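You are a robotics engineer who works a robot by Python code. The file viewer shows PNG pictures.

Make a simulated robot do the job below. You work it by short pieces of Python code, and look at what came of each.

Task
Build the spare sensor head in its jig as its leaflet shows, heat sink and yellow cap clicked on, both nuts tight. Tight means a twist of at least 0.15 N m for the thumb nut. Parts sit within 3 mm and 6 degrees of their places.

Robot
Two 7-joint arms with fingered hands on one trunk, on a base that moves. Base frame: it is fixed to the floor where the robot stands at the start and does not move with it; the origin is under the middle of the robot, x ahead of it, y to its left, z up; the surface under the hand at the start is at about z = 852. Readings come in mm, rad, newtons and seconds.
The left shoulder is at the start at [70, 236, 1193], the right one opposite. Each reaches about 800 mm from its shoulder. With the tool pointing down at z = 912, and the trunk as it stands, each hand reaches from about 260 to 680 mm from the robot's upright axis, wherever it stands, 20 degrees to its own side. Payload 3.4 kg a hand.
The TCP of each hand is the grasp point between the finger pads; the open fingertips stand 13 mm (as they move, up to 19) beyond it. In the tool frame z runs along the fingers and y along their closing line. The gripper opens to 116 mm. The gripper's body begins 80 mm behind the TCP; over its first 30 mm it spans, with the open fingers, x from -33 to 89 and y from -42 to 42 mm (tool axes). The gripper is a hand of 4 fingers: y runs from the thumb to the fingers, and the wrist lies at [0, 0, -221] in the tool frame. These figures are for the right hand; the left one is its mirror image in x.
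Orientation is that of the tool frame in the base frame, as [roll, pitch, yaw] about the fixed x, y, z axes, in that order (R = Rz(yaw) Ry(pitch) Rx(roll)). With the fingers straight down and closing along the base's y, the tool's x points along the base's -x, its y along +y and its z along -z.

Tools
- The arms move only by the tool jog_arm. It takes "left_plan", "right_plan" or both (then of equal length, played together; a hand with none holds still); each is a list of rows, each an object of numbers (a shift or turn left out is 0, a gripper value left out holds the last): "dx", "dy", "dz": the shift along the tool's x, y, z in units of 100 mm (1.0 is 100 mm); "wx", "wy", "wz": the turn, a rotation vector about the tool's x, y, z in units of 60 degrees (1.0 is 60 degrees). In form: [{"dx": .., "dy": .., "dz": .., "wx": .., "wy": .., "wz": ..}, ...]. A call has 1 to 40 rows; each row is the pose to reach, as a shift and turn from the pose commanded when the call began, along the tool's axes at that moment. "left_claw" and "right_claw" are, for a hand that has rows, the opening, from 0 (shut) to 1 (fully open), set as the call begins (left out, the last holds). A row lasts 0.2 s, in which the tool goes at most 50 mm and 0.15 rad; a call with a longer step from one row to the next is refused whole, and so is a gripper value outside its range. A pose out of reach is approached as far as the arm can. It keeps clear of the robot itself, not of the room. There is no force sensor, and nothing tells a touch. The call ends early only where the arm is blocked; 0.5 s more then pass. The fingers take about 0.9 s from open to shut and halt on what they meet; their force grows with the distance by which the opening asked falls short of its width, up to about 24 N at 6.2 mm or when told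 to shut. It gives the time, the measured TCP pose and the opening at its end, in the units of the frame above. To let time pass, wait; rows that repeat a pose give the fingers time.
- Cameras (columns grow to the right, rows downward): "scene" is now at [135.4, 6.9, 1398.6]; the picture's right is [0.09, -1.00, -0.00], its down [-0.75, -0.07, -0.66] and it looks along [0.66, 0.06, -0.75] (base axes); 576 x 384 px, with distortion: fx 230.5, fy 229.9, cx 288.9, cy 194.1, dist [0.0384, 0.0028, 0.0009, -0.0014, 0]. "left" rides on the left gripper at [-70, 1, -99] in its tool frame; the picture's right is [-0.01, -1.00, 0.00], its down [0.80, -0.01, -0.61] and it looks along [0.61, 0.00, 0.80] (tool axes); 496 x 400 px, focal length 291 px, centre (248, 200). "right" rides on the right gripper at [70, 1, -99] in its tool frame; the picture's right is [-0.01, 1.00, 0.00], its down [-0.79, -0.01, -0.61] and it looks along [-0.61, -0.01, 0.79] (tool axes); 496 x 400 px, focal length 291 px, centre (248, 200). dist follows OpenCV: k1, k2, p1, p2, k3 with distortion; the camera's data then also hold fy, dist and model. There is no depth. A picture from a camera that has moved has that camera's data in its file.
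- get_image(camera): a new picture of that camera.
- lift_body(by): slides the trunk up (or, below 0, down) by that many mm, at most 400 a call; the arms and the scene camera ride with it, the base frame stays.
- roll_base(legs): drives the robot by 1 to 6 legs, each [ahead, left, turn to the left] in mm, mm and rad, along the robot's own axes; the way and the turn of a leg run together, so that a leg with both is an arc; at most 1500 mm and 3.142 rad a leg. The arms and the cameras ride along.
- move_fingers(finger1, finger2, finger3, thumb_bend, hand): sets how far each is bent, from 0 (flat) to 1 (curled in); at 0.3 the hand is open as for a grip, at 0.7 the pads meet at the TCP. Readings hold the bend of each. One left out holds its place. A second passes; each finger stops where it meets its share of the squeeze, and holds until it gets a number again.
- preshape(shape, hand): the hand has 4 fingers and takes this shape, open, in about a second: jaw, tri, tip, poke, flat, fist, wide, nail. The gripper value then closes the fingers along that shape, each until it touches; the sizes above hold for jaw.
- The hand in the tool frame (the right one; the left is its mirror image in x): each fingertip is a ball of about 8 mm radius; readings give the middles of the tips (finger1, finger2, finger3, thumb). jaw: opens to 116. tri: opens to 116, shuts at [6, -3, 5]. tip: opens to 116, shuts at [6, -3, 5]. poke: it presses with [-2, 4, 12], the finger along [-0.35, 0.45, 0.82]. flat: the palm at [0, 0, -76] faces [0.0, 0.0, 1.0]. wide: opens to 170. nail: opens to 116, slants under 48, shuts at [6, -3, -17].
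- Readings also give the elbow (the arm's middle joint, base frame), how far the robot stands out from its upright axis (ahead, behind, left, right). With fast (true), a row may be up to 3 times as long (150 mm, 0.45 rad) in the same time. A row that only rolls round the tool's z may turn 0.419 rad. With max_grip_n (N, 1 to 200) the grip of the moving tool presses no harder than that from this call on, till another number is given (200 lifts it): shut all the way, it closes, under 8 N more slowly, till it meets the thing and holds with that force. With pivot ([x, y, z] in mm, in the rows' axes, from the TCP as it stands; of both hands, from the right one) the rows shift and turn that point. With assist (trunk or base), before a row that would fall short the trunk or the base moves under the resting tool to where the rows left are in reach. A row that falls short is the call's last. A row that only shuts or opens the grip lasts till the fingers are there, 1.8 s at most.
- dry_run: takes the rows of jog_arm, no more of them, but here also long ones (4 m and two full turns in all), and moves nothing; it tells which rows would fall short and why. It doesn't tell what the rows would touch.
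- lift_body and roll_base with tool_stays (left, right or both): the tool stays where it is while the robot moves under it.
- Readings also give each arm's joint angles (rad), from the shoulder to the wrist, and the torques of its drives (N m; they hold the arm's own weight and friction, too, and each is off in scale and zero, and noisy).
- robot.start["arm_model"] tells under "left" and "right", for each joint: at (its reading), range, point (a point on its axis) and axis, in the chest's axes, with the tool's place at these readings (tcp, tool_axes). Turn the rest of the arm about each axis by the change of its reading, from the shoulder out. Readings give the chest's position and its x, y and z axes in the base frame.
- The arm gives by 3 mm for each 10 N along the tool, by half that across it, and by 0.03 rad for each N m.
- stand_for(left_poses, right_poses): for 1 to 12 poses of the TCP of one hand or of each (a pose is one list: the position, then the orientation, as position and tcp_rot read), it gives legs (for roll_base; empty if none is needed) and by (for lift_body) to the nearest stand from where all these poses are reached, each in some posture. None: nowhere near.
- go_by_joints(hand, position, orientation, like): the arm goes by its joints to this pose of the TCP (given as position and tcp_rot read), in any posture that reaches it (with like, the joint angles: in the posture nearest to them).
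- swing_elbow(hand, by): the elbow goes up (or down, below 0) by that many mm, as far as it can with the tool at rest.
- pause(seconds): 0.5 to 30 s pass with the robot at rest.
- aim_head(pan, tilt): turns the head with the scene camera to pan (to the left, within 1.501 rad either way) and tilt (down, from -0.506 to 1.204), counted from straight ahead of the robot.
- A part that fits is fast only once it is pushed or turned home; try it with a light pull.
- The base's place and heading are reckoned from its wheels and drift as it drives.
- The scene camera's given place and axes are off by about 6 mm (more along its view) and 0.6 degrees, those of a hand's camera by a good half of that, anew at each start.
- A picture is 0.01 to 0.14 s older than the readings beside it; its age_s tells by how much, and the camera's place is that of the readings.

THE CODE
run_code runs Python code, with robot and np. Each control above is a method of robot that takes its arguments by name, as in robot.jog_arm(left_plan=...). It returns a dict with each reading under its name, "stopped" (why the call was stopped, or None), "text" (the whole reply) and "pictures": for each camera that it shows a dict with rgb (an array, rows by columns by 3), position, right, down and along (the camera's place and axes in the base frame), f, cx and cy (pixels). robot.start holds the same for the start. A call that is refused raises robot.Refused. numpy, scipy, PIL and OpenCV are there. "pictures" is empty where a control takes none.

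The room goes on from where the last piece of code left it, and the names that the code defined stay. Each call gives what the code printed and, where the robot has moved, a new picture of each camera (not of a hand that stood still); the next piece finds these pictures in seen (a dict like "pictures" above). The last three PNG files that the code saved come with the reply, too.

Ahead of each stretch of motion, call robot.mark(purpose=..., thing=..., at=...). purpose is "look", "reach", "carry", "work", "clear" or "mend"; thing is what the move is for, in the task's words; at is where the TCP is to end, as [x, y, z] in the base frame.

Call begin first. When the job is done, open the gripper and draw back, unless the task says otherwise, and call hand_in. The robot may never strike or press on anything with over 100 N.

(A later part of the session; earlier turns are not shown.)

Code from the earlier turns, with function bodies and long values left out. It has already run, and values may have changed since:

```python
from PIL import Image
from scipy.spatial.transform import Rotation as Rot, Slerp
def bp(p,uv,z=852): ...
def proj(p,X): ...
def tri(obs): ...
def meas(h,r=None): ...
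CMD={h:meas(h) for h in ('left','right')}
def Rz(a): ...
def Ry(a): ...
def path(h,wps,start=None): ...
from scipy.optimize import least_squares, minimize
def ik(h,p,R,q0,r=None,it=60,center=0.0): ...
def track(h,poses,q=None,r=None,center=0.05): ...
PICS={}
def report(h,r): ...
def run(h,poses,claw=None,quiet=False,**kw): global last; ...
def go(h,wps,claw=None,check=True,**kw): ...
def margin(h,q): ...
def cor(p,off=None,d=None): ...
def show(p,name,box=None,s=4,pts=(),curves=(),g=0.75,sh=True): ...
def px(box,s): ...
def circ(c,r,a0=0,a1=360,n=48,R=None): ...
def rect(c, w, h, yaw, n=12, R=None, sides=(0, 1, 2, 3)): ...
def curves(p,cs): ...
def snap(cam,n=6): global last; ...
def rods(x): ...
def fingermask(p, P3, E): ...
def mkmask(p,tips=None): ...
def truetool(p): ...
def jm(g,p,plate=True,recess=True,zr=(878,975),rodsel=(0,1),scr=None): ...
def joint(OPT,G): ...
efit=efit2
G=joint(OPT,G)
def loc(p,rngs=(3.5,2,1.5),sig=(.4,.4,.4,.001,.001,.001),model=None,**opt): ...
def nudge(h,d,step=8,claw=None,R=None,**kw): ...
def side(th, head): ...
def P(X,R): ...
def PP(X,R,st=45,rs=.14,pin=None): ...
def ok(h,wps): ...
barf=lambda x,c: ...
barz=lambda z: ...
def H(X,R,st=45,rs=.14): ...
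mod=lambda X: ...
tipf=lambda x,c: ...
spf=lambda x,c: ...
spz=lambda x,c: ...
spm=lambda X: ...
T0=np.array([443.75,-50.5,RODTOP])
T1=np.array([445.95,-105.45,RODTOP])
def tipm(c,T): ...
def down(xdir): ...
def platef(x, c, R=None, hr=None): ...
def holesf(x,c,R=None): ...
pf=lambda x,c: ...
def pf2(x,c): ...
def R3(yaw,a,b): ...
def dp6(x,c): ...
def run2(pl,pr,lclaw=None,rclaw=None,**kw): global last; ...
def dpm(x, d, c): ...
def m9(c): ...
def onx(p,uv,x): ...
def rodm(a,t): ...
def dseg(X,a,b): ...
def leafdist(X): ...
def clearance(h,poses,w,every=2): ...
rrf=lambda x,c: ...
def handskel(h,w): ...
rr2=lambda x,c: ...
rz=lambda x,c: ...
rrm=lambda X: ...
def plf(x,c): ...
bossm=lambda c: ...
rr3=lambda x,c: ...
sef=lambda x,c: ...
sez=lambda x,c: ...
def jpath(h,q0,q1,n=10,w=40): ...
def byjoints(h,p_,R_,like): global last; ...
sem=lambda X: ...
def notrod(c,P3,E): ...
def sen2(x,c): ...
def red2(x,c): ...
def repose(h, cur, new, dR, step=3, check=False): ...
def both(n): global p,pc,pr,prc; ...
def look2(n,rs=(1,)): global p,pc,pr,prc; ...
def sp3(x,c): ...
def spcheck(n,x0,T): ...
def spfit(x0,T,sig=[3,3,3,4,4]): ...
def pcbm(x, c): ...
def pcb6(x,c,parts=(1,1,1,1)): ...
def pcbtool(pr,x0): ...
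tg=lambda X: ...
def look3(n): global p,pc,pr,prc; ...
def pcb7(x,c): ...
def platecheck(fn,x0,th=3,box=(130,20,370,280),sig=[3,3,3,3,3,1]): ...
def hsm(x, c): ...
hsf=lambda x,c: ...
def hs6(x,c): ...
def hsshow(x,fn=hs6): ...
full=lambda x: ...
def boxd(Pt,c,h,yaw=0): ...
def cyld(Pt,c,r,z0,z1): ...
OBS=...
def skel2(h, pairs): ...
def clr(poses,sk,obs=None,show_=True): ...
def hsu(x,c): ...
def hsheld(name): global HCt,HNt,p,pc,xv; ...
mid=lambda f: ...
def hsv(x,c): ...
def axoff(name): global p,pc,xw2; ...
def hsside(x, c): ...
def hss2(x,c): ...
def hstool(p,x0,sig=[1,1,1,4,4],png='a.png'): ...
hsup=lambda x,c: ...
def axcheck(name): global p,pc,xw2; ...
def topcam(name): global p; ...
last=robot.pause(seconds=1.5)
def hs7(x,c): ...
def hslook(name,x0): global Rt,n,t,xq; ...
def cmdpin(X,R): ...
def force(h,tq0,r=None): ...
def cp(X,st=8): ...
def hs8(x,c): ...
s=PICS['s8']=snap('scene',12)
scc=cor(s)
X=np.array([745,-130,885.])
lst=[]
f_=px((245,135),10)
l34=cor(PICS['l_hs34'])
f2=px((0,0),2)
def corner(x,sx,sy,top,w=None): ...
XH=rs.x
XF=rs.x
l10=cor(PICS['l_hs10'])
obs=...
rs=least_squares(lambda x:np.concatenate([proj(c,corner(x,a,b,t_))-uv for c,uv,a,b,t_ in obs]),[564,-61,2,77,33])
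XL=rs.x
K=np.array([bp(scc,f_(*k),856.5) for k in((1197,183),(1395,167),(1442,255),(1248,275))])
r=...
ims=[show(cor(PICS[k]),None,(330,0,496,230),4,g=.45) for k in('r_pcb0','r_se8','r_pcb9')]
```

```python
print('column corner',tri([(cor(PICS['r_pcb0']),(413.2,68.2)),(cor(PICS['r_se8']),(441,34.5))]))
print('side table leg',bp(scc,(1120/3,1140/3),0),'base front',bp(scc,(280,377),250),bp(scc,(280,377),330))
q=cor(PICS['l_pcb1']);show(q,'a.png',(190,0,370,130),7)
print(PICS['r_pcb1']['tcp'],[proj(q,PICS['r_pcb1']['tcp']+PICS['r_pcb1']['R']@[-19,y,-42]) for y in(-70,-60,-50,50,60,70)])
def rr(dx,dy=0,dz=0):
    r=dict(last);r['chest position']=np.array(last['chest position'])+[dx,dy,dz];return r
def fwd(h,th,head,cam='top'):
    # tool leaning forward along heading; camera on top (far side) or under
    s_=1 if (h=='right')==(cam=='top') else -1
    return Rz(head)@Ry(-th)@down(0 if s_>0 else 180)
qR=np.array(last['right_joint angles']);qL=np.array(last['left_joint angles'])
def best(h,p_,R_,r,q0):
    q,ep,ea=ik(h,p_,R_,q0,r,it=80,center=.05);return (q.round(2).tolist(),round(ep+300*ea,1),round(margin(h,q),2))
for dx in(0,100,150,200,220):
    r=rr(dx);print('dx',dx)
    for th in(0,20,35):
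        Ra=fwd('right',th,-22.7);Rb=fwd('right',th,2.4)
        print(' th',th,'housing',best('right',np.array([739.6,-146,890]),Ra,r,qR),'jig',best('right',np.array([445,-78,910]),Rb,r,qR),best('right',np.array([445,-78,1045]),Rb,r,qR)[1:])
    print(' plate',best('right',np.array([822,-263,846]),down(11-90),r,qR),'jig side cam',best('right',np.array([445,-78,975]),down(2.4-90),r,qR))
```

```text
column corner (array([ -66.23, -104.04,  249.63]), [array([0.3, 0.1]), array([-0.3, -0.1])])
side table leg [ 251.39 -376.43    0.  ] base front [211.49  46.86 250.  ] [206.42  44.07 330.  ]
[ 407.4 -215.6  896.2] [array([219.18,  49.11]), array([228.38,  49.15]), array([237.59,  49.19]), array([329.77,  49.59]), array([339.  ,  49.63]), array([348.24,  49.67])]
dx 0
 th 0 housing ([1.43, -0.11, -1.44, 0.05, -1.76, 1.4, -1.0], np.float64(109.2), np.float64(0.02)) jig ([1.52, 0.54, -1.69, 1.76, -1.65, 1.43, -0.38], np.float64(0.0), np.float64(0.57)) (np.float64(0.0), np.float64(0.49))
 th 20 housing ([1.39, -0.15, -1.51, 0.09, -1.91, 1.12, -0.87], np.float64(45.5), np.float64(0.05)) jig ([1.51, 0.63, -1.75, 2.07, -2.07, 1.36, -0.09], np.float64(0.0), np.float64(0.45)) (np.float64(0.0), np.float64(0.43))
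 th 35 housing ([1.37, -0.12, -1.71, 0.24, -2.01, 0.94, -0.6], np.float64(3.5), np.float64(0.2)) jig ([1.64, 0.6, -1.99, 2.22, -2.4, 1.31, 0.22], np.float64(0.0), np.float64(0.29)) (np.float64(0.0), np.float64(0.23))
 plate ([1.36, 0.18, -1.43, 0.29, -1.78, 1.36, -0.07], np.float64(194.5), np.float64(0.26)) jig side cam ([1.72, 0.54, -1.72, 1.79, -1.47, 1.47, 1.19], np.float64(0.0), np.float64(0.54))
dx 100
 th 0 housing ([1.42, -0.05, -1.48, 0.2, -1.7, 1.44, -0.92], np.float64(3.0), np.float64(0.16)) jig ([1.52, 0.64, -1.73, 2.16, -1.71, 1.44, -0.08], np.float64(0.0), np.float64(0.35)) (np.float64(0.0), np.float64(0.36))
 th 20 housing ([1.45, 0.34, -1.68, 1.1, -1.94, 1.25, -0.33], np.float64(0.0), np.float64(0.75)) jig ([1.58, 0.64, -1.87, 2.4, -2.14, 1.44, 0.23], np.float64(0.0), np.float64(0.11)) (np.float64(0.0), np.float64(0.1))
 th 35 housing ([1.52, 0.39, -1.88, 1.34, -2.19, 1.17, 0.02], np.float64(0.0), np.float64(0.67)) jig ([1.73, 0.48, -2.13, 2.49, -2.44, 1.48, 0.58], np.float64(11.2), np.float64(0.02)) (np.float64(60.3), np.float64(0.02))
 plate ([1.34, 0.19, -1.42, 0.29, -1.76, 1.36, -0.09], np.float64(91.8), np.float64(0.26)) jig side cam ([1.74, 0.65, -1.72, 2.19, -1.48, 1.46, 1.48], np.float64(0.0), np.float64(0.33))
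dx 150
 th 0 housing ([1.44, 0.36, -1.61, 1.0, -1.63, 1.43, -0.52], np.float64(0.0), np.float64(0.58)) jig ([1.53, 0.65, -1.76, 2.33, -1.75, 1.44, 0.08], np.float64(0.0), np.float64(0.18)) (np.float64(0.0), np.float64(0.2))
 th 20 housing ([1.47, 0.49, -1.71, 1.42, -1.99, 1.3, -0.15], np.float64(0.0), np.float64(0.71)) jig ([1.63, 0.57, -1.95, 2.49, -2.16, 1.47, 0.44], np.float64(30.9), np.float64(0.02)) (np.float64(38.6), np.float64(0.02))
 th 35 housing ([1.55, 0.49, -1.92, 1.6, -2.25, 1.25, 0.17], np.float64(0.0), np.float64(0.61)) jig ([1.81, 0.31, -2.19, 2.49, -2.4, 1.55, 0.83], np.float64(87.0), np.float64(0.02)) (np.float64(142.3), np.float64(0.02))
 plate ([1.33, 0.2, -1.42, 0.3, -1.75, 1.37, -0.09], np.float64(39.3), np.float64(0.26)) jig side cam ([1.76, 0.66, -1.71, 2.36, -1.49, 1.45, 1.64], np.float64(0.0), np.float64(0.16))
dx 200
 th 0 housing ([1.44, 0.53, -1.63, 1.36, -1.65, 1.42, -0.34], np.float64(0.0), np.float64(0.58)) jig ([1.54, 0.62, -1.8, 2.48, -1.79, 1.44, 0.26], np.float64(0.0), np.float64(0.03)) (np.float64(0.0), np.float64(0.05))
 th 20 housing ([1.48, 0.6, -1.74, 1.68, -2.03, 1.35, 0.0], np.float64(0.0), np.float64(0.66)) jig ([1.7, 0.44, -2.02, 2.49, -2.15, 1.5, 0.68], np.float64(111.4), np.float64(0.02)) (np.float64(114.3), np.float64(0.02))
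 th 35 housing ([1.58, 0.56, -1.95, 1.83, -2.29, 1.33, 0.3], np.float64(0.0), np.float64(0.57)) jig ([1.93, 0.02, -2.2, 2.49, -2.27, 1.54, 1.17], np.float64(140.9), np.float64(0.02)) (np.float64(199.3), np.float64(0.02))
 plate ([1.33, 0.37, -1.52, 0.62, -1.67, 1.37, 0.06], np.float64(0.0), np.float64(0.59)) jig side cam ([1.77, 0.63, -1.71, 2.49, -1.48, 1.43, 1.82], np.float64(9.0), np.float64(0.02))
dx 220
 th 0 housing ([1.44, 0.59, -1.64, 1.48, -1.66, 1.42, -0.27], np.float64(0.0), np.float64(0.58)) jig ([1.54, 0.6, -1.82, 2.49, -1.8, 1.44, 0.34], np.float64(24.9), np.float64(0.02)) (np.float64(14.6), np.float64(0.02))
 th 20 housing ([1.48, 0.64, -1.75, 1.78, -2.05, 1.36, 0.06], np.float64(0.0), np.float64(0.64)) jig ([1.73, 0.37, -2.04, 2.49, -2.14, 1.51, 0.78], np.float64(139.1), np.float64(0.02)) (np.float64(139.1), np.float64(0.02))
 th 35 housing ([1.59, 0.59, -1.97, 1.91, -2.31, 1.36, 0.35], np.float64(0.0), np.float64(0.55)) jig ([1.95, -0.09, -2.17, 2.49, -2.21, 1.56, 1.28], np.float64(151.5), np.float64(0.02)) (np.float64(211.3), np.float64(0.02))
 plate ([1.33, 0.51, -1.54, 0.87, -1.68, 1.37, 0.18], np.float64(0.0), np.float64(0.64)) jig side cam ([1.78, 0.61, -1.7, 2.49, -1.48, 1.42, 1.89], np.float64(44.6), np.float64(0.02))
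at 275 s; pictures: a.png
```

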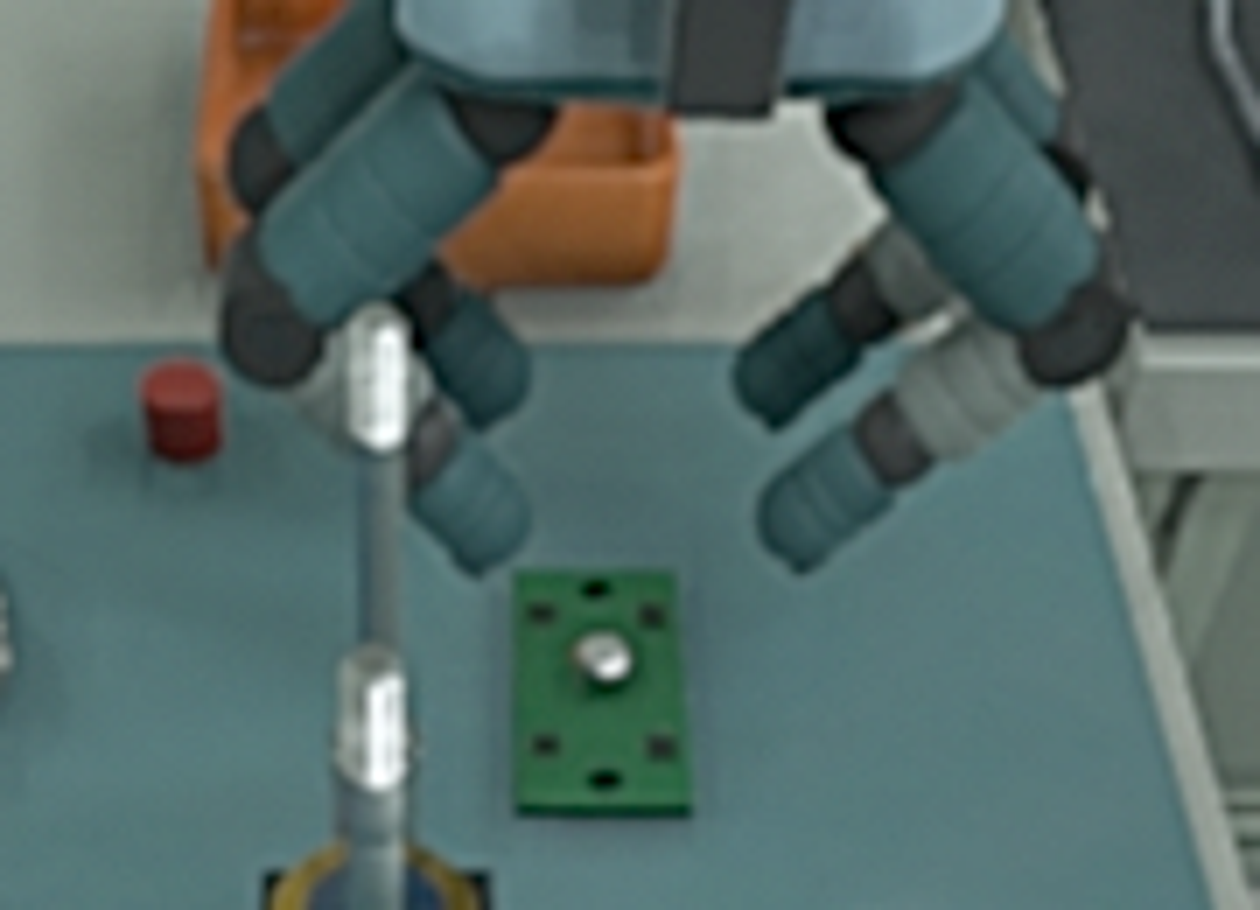

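```python
q=cor(PICS['r_pcb0']);print('base right edge',bp(q,(405,21),250),'wheel',bp(q,(402,14),200))
qLv=np.array([1.4,.4,-1.6,1.5,1.6,-1.4,0.0])
print(best('left',np.array([600,60,900]),fwd('left',10,-11),rr(0),qLv))
for dx,dy in((100,0),(120,0),(120,-25),(135,-25),(135,-40)):
    r=rr(dx,dy);print(dx,dy)
    th=22
    Ra=fwd('right',th,-22.7);Rb=fwd('right',th,2.4)
    print('  housing',[best('right',np.array(X),R_,r,qR)[1:] for X,R_ in(([730,-142,888],Ra),([720,-140,1000],Ra),([433,-78,1045],Rb),([433,-78,907],Rb))])
    Ra=fwd('left',10,-11);Rb=fwd('left',10,2.4)
    print('  frame',[best('left',np.array(X),R_,r,qLv)[1:] for X,R_ in(([750,62,871],Ra),([740,60,960],Ra),([440,-78,1025],Rb),([440,-78,937],Rb))])
    Rb=down(2.4-90)
    print('  lid',[best('right',np.array(X),Rb,r,qR)[1:] for X in([564,-61,880],[445,-78,1035],[445,-78,972])])
```

```text
base right edge [   0.08 -217.27  250.  ] wheel [  -9.14 -228.69  200.  ]
([1.39, 0.24, -1.5, 1.07, 1.29, -1.36, 2.23], np.float64(0.0), np.float64(0.64))
100 0
  housing [(np.float64(0.0), np.float64(0.76)), (np.float64(0.0), np.float64(0.59)), (np.float64(0.0), np.float64(0.04)), (np.float64(0.0), np.float64(0.06))]
  frame [(np.float64(0.0), np.float64(0.32)), (np.float64(0.0), np.float64(0.48)), (np.float64(140.1), np.float64(0.02)), (np.float64(71.5), np.float64(0.02))]
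  lid [(np.float64(0.0), np.float64(0.6)), (np.float64(0.0), np.float64(0.35)), (np.float64(0.0), np.float64(0.33))]
120 0
  housing [(np.float64(0.0), np.float64(0.74)), (np.float64(0.0), np.float64(0.58)), (np.float64(22.9), np.float64(0.02)), (np.float64(8.1), np.float64(0.02))]
  frame [(np.float64(0.0), np.float64(0.49)), (np.float64(0.0), np.float64(0.58)), (np.float64(174.3), np.float64(0.02)), (np.float64(99.6), np.float64(0.02))]
  lid [(np.float64(0.0), np.float64(0.6)), (np.float64(0.0), np.float64(0.29)), (np.float64(0.0), np.float64(0.26))]
120 -25
  housing [(np.float64(0.0), np.float64(0.73)), (np.float64(0.0), np.float64(0.57)), (np.float64(0.0), np.float64(0.05)), (np.float64(0.0), np.float64(0.07))]
  frame [(np.float64(0.0), np.float64(0.58)), (np.float64(0.0), np.float64(0.59)), (np.float64(175.5), np.float64(0.02)), (np.float64(105.3), np.float64(0.02))]
  lid [(np.float64(0.0), np.float64(0.6)), (np.float64(0.0), np.float64(0.34)), (np.float64(0.0), np.float64(0.31))]
135 -25
  housing [(np.float64(0.0), np.float64(0.71)), (np.float64(0.0), np.float64(0.57)), (np.float64(3.5), np.float64(0.02)), (np.float64(0.0), np.float64(0.04))]
  frame [(np.float64(0.0), np.float64(0.65)), (np.float64(0.0), np.float64(0.58)), (np.float64(202.0), np.float64(0.02)), (np.float64(127.8), np.float64(0.02))]
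  lid [(np.float64(0.0), np.float64(0.6)), (np.float64(0.0), np.float64(0.29)), (np.float64(0.0), np.float64(0.26))]
135 -40
  housing [(np.float64(0.0), np.float64(0.71)), (np.float64(0.0), np.float64(0.57)), (np.float64(0.0), np.float64(0.06)), (np.float64(0.0), np.float64(0.08))]
  frame [(np.float64(0.0), np.float64(0.69)), (np.float64(0.0), np.float64(0.59)), (np.float64(199.5), np.float64(0.02)), (np.float64(129.5), np.float64(0.02))]
  lid [(np.float64(0.0), np.float64(0.6)), (np.float64(0.0), np.float64(0.33)), (np.float64(0.0), np.float64(0.3))]
at 275 s; pictures: none, as the robot has not moved
```

```python
robot.mark(purpose="reach",thing="blue housing",at=[730,-142,890])
l0={h:meas(h,last) for h in('left','right')};b0=np.array(last['robot x, y, heading']);ch0=np.array(last['chest position'])
def roll(legs):
    global last
    before={h:meas(h,last) for h in('left','right')};b0=np.array(last['robot x, y, heading'])
    r=robot.roll_base(legs=legs);last=r;b1=np.array(r['robot x, y, heading']);print('base',b0,'->',b1,r['stopped'],r['chest position'])
    Rb_=Rz(np.degrees(b1[2]-b0[2]))
    for h in('left','right'):
        c,R_=CMD[h];CMD[h]=(np.r_[b1[:2],0]+Rb_@(c-np.r_[b0[:2],0]),Rb_@R_);report(h,r)
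    return r
r=roll([[140,-60,0]])
```

```text
base [ 0.1  1.8 -0. ] -> [142.8  -63.    -0.01] None [145.2, -60.1, 1192.2]
t=277.1 left pos [ 595.6   -4.9 1021.3] d_cmd [-2.47  6.43  2.35] rot err(deg) [-0.09 -0.25  0.18] w=38.7 stopped=None
t=277.1 right pos [ 591.8 -250.2 1025.9] d_cmd [-0.32  5.95  0.9 ] rot err(deg) [-0.12  0.26 -0.04] w=45.9 stopped=None
at 277 s; pictures: scene, right, left
```

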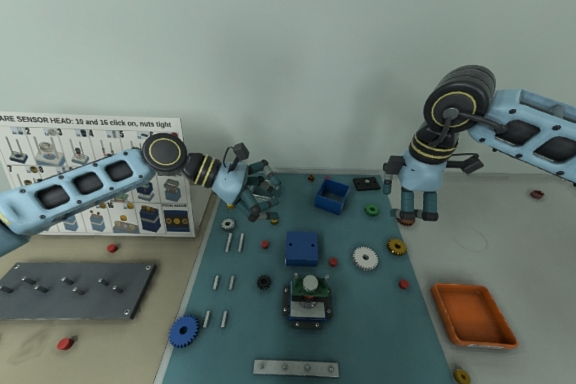

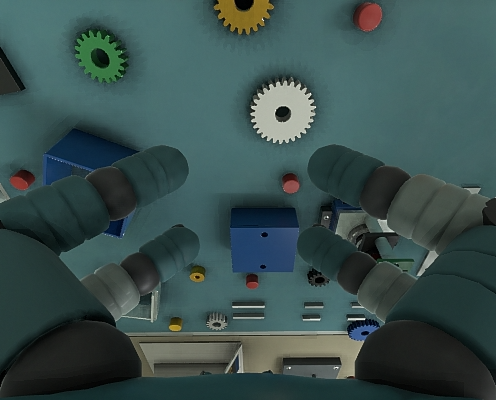

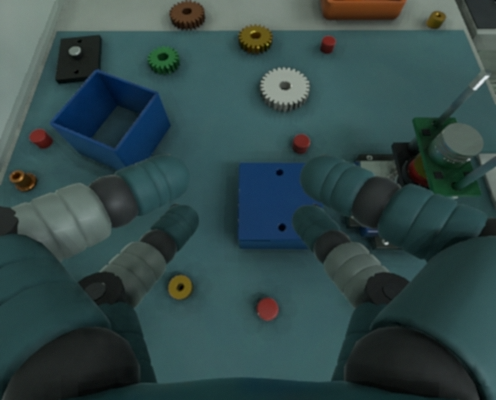

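```python
CMD['left']=(PP([455,60,1000],side(60,G[2]-90))[0]+[142.3,-60.4,0],side(60,G[2]-90));CMD['right']=(np.array([450,-190,1025.])+[142,-60.3,0],down(G[2]-90))
report('left',last);report('right',last);print(last['chest axes'],last['robot x, y, heading'])
def lidm(x,c=None):
    c0=np.array([x[0],x[1],852.6+x[4]]);return [(k,(1,0,-1)) for k in rect(c0,x[3],x[3],x[2],12)]+[(circ(c0+Rz(x[2])@[0,s_*27.55,0],3.6,n=12),-1) for s_ in(1,-1)]
def boxfit(x,c):
    c0=np.array([x[0],x[1],852.6+x[4]]);rs=rect(c0,x[3],x[3],x[2],12);rb=rect([x[0],x[1],852.6],x[3],x[3],x[2],12);o=[]
    for i in range(4):
        nrm=Rz(x[2]+90*i)@[1.,0,0];facing=(c['position']-c0-nrm*x[3]/2)@nrm>0
        o.append(((rb if facing else rs)[i],(-1,-1,1)))
    return o
pics=[PICS[k] for k in('l_hs10','l_hs11','l_hs14','l_hs17','r_pcb9','r_se8','l_hs34')]
XL=efit(lambda x,c:boxfit(x,c)+lidm(x)[4:],XL,pics,(3,2,1.5),sig=[3,3,2,2,2],mask=fingermask)
s=PICS['s9']=snap('scene',10);s['key']='S'
scc=loc(s,(4,2.5,1.5),sig=(4,4,1,.001,.001,.005),model=lambda c:jm(G,c,recess=False,rodsel=())+boxfit(XL,c))
p=PICS['l_ho0']=snap('left',6);p['key']='L';pc=loc(p,(5,3,1.5),sig=(4,4,1,.001,.001,.005),model=lambda c:boxfit(XL,c)+lidm(XL)[4:])
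pr=PICS['r_ho0']=snap('right',6);pr['key']='R';prc=loc(pr,(5,3,1.5),sig=(4,4,2,.001,.001,.005),model=lambda c:boxfit(XL,c)+lidm(XL)[4:])
XH=efit(boxfit,[*XH[:3],77,50],[s,p,pr],(4,2.5,1.5),sig=[4,4,3,2,3],mask=lambda c,P3,E:fingermask(c,P3,E) if 'fm' in c else np.ones(len(E),bool))
show(pc,'a.png',(0,0,330,260),4,curves=curves(pc,boxfit(XH,pc)+boxfit(XL,pc)))
print('red cap',bp(pc,(39,136),863),'bushing',bp(pc,(20,178),862))
```

```text
t=277.1 left pos [ 595.6   -4.9 1021.3] d_cmd [-1.91  0.67  2.35] rot err(deg) [-0.09 -0.25  0.01] w=38.7 stopped=None
t=277.1 right pos [ 591.8 -250.2 1025.9] d_cmd [-0.2  0.1  0.9] rot err(deg) [-0.12  0.26 -0.22] w=45.9 stopped=None
[[1.0, 0.0, -0.0029], [0.0, 1.0, -0.0001], [0.0029, 0.0001, 1.0]] [142.8, -63.0, -0.006]
fit [564.35 -60.68   1.91  77.03  34.63] n 372 of 504 med px 0.27 inl 0.81
fit [-2.01  0.59  0.23  0.   -0.    0.  ] n 158 of 216 med px 0.19 inl 0.89
 delta [-2.01  0.59  0.23] [ 0.01 -0.02  0.05]
fit [-2.01  1.72  0.37 -0.    0.   -0.  ] n 51 of 72 med px 0.15 inl 0.75
 delta [-2.01  1.72  0.37] [-0.    0.01 -0.13]
fit [-2.94  1.49  1.73  0.    0.    0.  ] n 71 of 72 med px 0.18 inl 0.89
 delta [-2.94  1.49  1.73] [0.01 0.02 0.01]
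fit [ 739.36 -145.28  -21.56   77.12   51.12] n 89 of 144 med px 0.28 inl 0.78
red cap [ 831.18 -137.49  863.  ] bushing [835.33 -85.2  862.  ]
at 277 s; pictures: a.png
```

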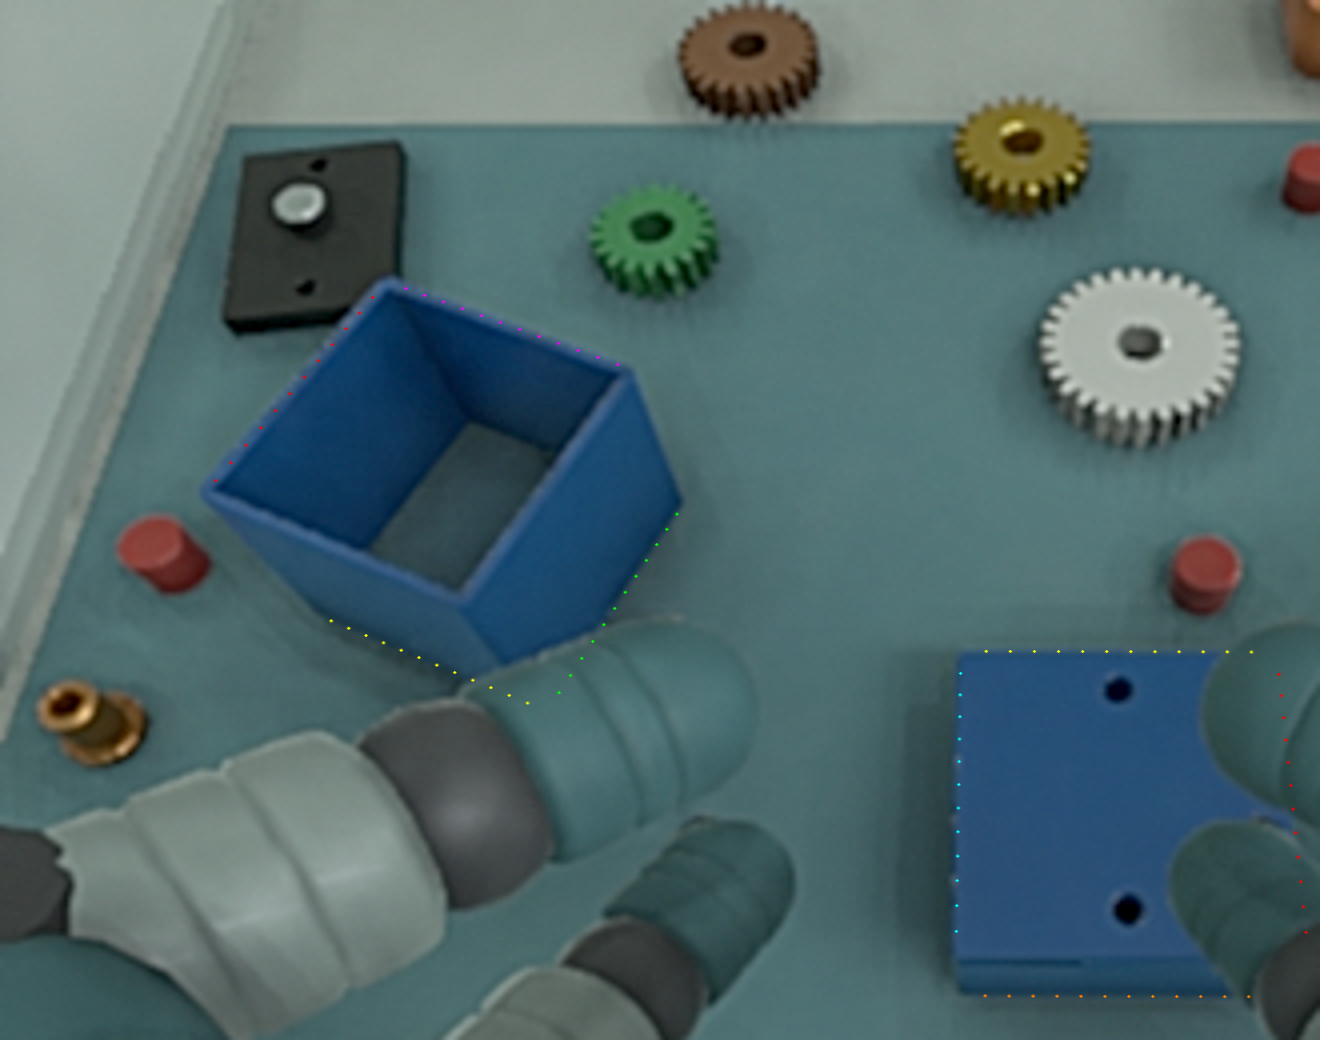

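```python
DR=np.array([-2.1,1.0,0.])   # true minus reckoned
OBS['housing']=lambda X:boxd(X,[XH[0],XH[1],878],[38.6,38.6,25.6],XH[2]);OBS['redb']=lambda X:cyld(X,[831,-137.5],9,852,866);OBS['bush']=lambda X:cyld(X,[830,-86],11,852,872)
OBS['green']=lambda X:cyld(X,[709,-258],20,852,864);OBS['wall']=lambda X:boxd(X,[980,-100,1000],[100,900,400],2.4);OBS['hsink']=lambda X:cyld(X,[444.8,-78.7],14,944,963.3)
TH=22;Rg=fwd('right',TH,XH[2]);TIPC=np.array([0,0,5.])
gc=np.array([XH[0],XH[1],889.0])+Rz(XH[2])@[-9,0,0]
robot.mark(purpose="reach",thing="blue housing",at=[float(v) for v in gc-Rg@TIPC])
r=robot.preshape(shape='jaw',hand='right');last=r
wr=[PP(gc-DR+[-22,8,75],Rg,35,.14,TIPC),PP(gc-DR+[-4,1.5,38],Rg,20,.14,TIPC)]
Rv=side(72,G[2]-90);wl=[PP([452,100,1000],Rv,25)]
skO=skel2('right',{19:(63,5.),-19:(63,5.)})
clr(path('right',wr+[PP(gc,Rg,10,.14,TIPC)]),skO)
run2(path('left',wl),path('right',wr),rclaw=0.93)
print(last['right_joint angles'],last['left_joint angles'])
pr=PICS['r_ho1']=snap('right',6);pr['key']='R';pr['delta']=np.r_[DR+[0,0,1.5],0,0,0];mkmask(pr);prc=cor(pr)
def boxin(x,c,w=2.8):
    c0=np.array([x[0],x[1],852.6+x[4]]);return boxfit(x,c)
XH1=efit(boxfit,XH,[pr],(5,3,1.5),sig=[4,4,3,.1,.1],mask=fingermask)
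t,Rt=truetool(pr);print('tips centre',t+Rt@TIPC,'wanted',np.array([XH1[0],XH1[1],889.0])+Rz(XH1[2])@[-9,0,0],'heading',np.degrees(np.arctan2(Rt[1,1],Rt[0,1])))
show(prc,'a.png',None,2,curves=curves(prc,boxfit(XH1,prc)+rect([XH1[0],XH1[1],903.7],77.1,77.1,XH1[2])))
```

```text
{'table': (20.8, 15, [-19.0, -63.0, 5.0]), 'housing': (14.3, 15, [-19.0, 62.0, -18.0])}
t=281.6 left pos [ 450.5   99.6 1020.5] d_cmd [-1.55  0.72  0.88] rot err(deg) [ 0.1  -0.29  0.2 ] w=38.7 stopped=None
t=281.6 right pos [ 728.7 -140.7  932.1] d_cmd [1.35 0.09 0.46] rot err(deg) [-0.24 -0.09 -0.06] w=108.2 stopped=None
[1.522, 0.344, -1.663, 1.41, -1.988, 1.419, -0.07] [0.853, 1.763, -1.295, 2.334, 2.852, -0.834, -0.264]
fit [ 740.07 -146.33  -22.22   76.86   50.98] n 34 of 48 med px 0.26 inl 0.97
tips centre [ 727.4  -141.26  928.64] wanted [ 731.74 -142.92  889.  ] heading -111.563097895495
at 282 s; pictures: scene, right, left, a.png
```

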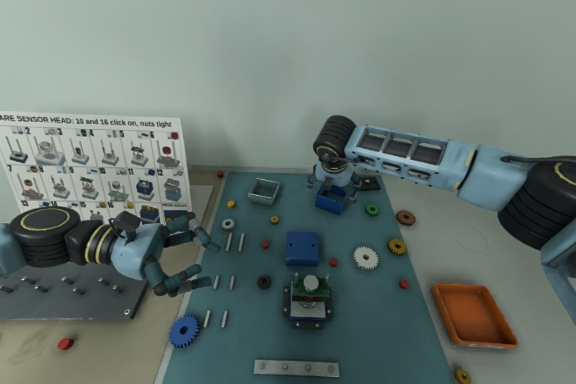

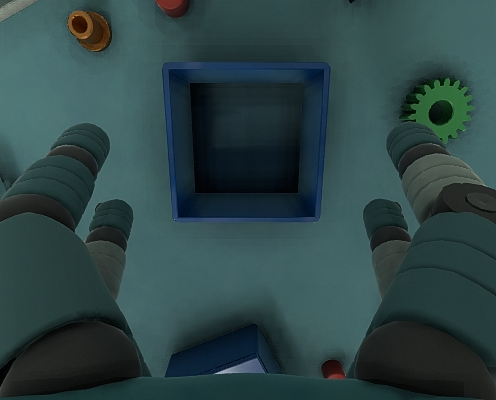

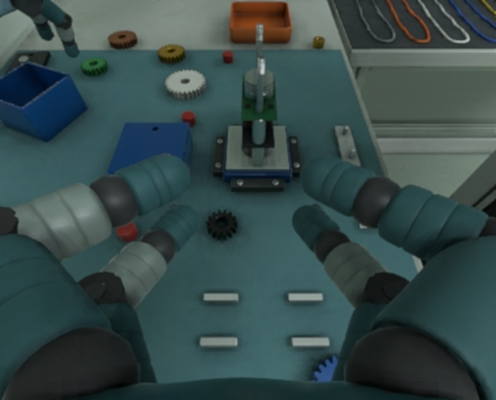

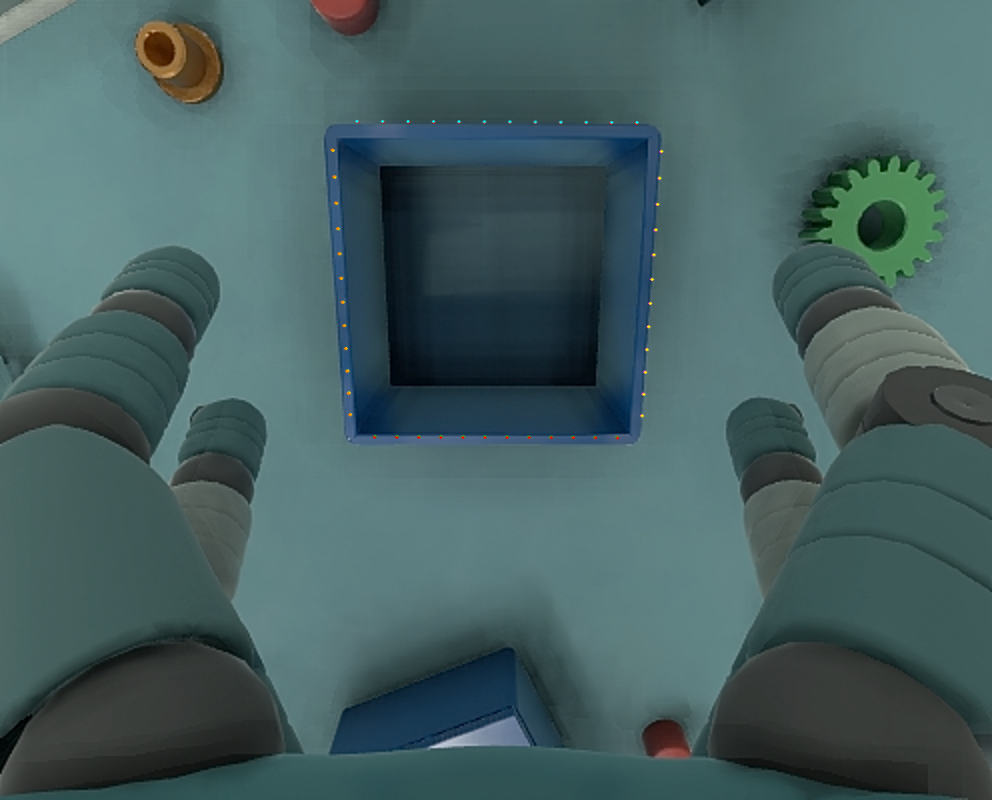

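```python
def hous(x,c,Wo=77.1,Wi=72.0,Hh=51.1,R=None,top=(0,1,2,3),bot=(0,1,2,3)):  # x: top centre, yaw, tilt a, tilt b
    R_=R3(x[3],x[4],x[5]);c0=np.array(x[:3]);n=R_[:,2]
    a=rect(c0,Wo,Wo,0,14,R_);b=rect(c0-n*Hh,Wi,Wi,0,14,R_)
    return [(a[i],(-1,-1,1)) for i in top]+[(b[i],(1,1,-2)) for i in bot]
xh=efit(lambda x,c:hous([x[0],x[1],x[2],x[3],0,0],c,77.1,x[4],x[5]),[739,-145,903.7,-21.6,72,51],[pr],(6,3,1.5),sig=[4,4,3,3,2,2],mask=fingermask)
want=np.array([xh[0],xh[1],xh[2]-14.7])+Rz(xh[3])@[-9,0,0];print('tips centre',t+Rt@TIPC,'wanted',want)
show(prc,'a.png',(140,40,360,240),5,curves=curves(prc,hous([*xh[:4],0,0],prc,77.1,xh[4],xh[5])))
```

```text
fit [ 739.65 -145.13  906.77  -22.05   70.47   49.69] n 77 of 112 med px 0.08 inl 1.0
tips centre [ 727.4  -141.26  928.64] wanted [ 731.31 -141.75  892.07]
at 282 s; pictures: a.png
```

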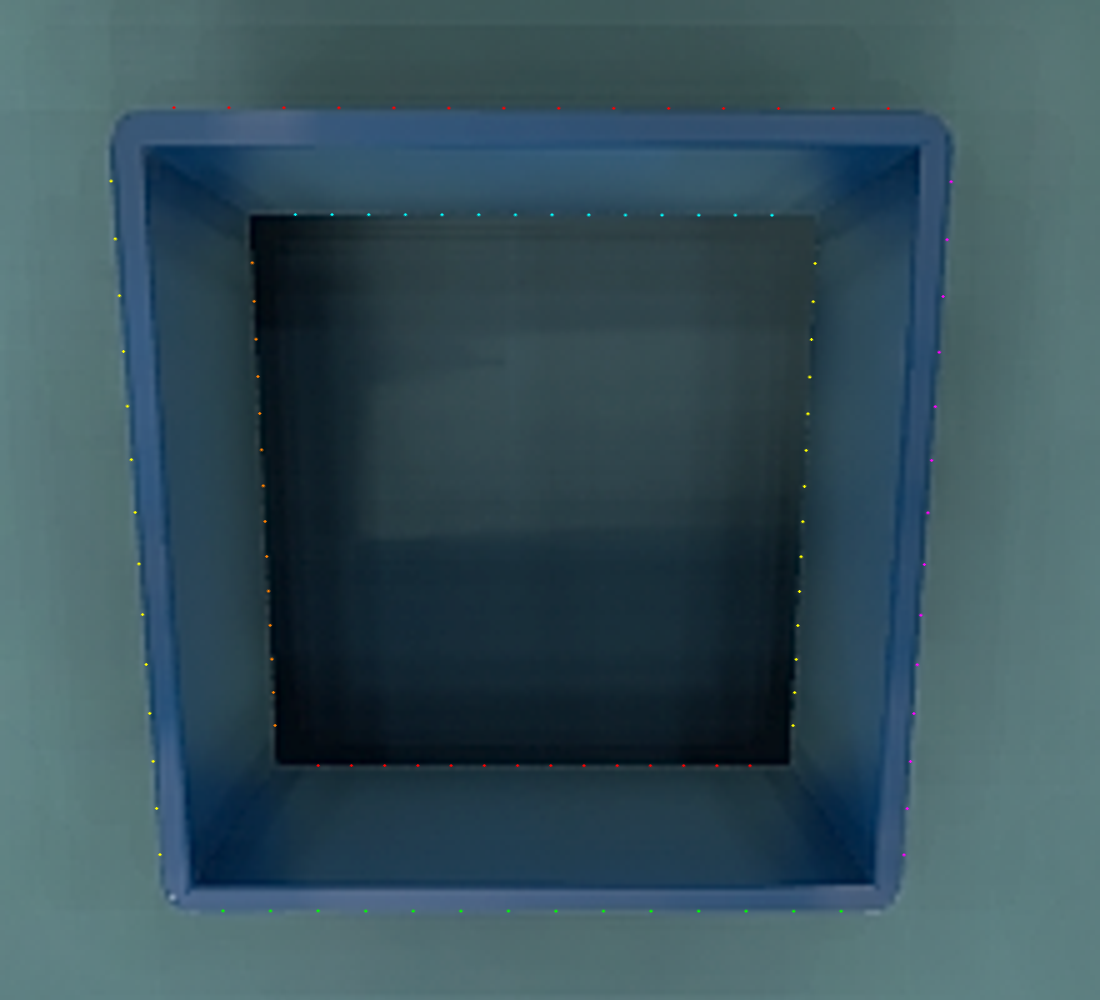

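```python
c,R_=CMD['right'];Rg=Rz(-0.45)@R_
go('right',[(c+[3.7,-0.5,-38.3],Rg,13)])
c,R_=CMD['right'];run('right',[(c,R_)],0.55,max_grip_n=16)
print(last['right_fingertips'],last['right_grip_width'])
pr=PICS['r_ho2']=snap('right',6);pr['key']='R';pr['delta']=np.r_[DR,0,0,0];mkmask(pr);prc=cor(pr)
HW=(78,72,50.5)
xh=efit(lambda x,c:hous(x,c,*HW),[739.6,-145.1,903.5,-22,0,0],[pr],(6,3,1.5),sig=[4,4,3,3,2,2],mask=fingermask)
t,Rt=truetool(pr);HOt=Rt.T@(xh[:3]-t);HOR=Rt.T@R3(*xh[3:6]);print(HOt,t+Rt@TIPC)
show(prc,'a.png',(110,50,390,330),4,curves=curves(prc,hous(xh,prc,*HW)))
```

```text
t=282.6 right pos [ 732.3 -140.8  896.3] d_cmd [1.25 0.49 2.96] rot err(deg) [-0.25  0.16 -0.17] w=108.2 stopped=None
t=283.9 right pos [ 732.3 -140.7  896.1] d_cmd [1.25 0.59 2.76] rot err(deg) [-0.25  0.16 -0.17] w=70.3 stopped=None
[[18.5, 45.3, 5.6], [-19.0, 44.8, 4.6], [-18.5, -44.2, 5.8], [18.5, -42.6, 3.8]] 70.3
fit [ 739.84 -144.    902.88  -22.97   -3.16    2.14] n 33 of 112 med px 0.11 inl 0.88
[14.22 -0.07 -3.5 ] [ 730.51 -140.31  889.7 ]
at 284 s; pictures: scene, right, a.png
```

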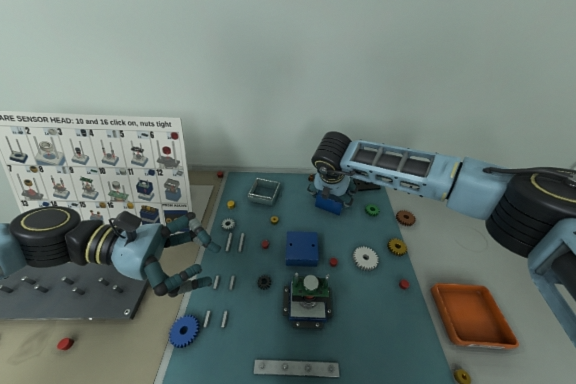

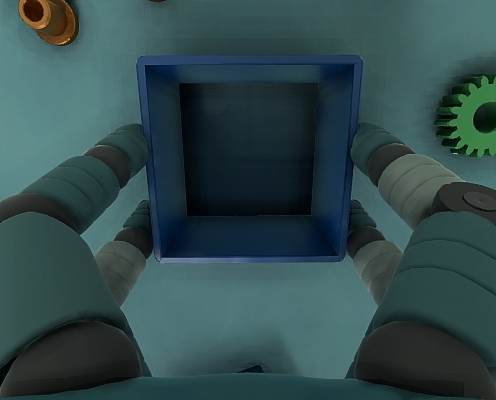

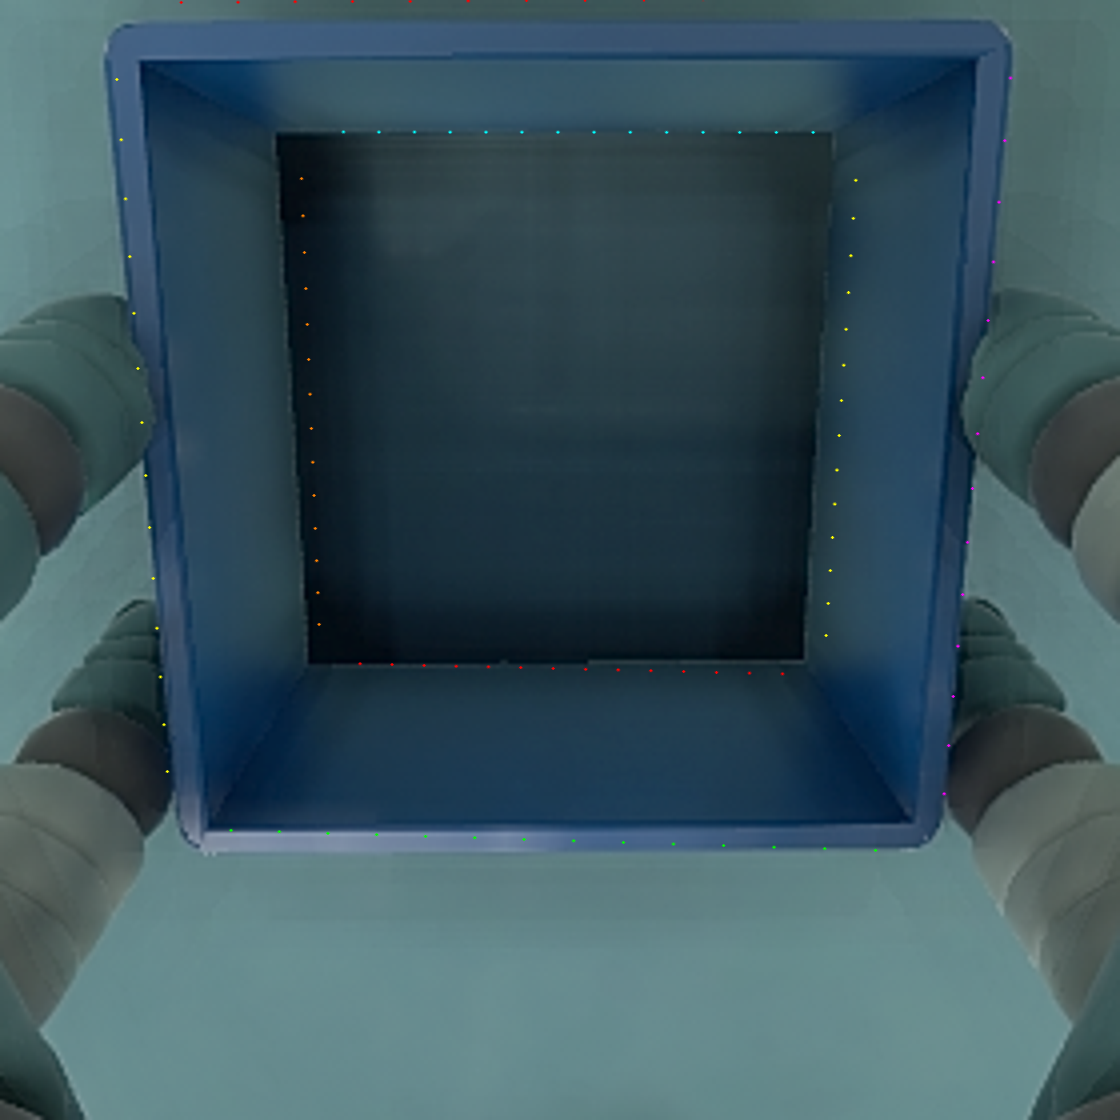

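```python
f_=px((110,50),4)
ob=[((1,1),'o',(104,22)),((1,-1),'o',(1014,18)),((-1,-1),'o',(940,848)),((-1,1),'o',(180,853)),((1,1),'i',(140,61)),((1,-1),'i',(980,57)),((-1,-1),'i',(915,820)),((-1,1),'i',(208,828)),((1,1),'b',(277,133)),((1,-1),'b',(835,131)),((-1,-1),'b',(805,659)),((-1,1),'b',(308,663))]
def cn(x,sg,k):
    R_=R3(*x[3:6]);w={'o':78,'i':x[6],'b':x[6]}[k]/2;return x[:3]+R_@[sg[0]*w,sg[1]*w,-x[7] if k=='b' else 0]
rs=least_squares(lambda x:np.concatenate([proj(prc,cn(x,sg,k))-f_(*uv) for sg,k,uv in ob]),[739.6,-145.1,903.5,-22,0,0,72,50.5]);print(rs.x,np.abs(rs.fun).max())
xh=efit(lambda x,c:hous(x,c,78,x[6],x[7]),rs.x,[pr],(2,1.5),sig=[4,4,3,3,2,2,1,1],mask=fingermask)
HW=(78,xh[6],xh[7]);t,Rt=truetool(pr);HOt=Rt.T@(xh[:3]-t);HOR=Rt.T@R3(*xh[3:6]);print(HOt,t+Rt@TIPC)
show(prc,'a.png',(110,50,390,330),3,curves=curves(prc,hous(xh,prc,*HW)))
```

```text
[ 737.82 -144.08  902.79  -22.35    0.28    0.14   72.19   52.53] 0.8247418514062304
fit [ 737.88 -144.02  903.06  -22.42    0.38    0.19   72.25   52.39] n 49 of 112 med px 0.08 inl 0.96
[12.6   0.69 -4.33] [ 730.51 -140.31  889.7 ]
at 284 s; pictures: a.png
```

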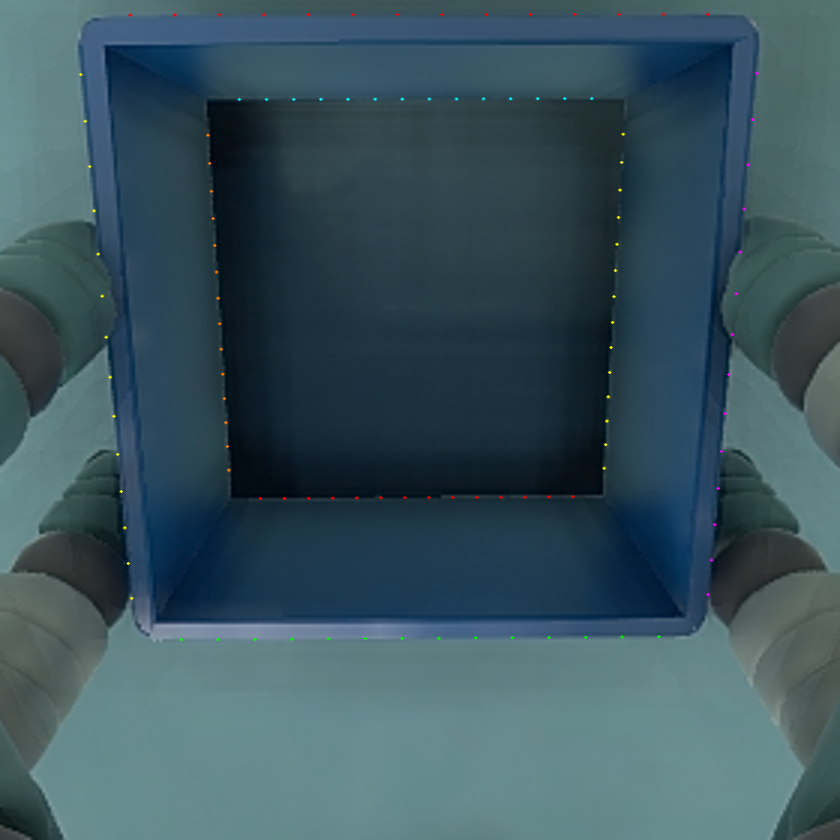

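```python
RJ=Rz(G[2]);Rk=RJ@HOR.T;JC=np.array([G[0],G[1],0.])
def HO(X,R=None,st=40): R=Rk if R is None else R;return (np.array(X,float)-DR-R@HOt,R,st,.12)
c,R_=CMD['right'];half=(Rot.from_matrix(R_)*Rot.from_rotvec(Rot.from_matrix(R_.T@Rk).as_rotvec()*.5)).as_matrix()
wr=[(c+[0,0,20],R_,12),HO([660,-125,1010],half,35),HO([520,-88,1064],Rk,40),HO([465,-80,1066],Rk,28),HO([G[0],G[1],1057],Rk,14)]
print(ok('right',wr),ok('right',wr+[HO([G[0],G[1],921])]));q,w=track('right',path('right',wr));print(q,margin('right',q))
robot.mark(purpose="carry",thing="blue housing",at=[float(v) for v in HO([G[0],G[1],921.5])[0]])
go('right',wr)
print(last['right_fingertips'],last['right_joint angles'])
pr=PICS['r_ho3']=snap('right',6);pr['key']='R';pr['delta']=np.r_[DR,0,0,0];mkmask(pr);prc=cor(pr)
p=PICS['l_ho3']=snap('left',6);p['key']='L';p['delta']=np.r_[DR,0,0,0]
pc=loc(p,(5,3,1.5),recess=False,rodsel=(0,),zr=(948,975),scr=['s_ln','s_lf','s_nr','s_nl','s_fl','s_fr'],sig=(3,3,1,.0015,.0015,.003))
show(prc,'a.png',(110,20,390,330),3,curves=curves(prc,jm(G,prc,recess=False,rodsel=())+tipm(prc,np.array(T0))+tipm(prc,np.array(T1))+rect([444.8,-78.7,943.8],34,68.2,2)))
```

```text
OK OK
[ 2.13  0.36 -1.66  2.4  -1.48  1.42  0.41] 0.11564932103727577
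t=287.2 right pos [ 438.7  -79.4 1048.1] d_cmd [ 1.9  -0.66 -0.15] rot err(deg) [ 0.03  0.25 -0.06] w=70.1 stopped=None
[[18.5, 45.3, 5.6], [-19.0, 44.8, 4.6], [-19.2, -42.8, 4.9], [18.5, -42.6, 3.8]] [1.751, 0.347, -1.431, 2.402, -1.653, 1.749, 0.419]
fit [-1.9   0.93 -0.21 -0.    0.   -0.  ] n 160 of 174 med px 0.14 inl 0.93
 delta [-1.9   0.93 -0.21] [-0.02  0.11 -0.09]
at 287 s; pictures: scene, right, a.png
```

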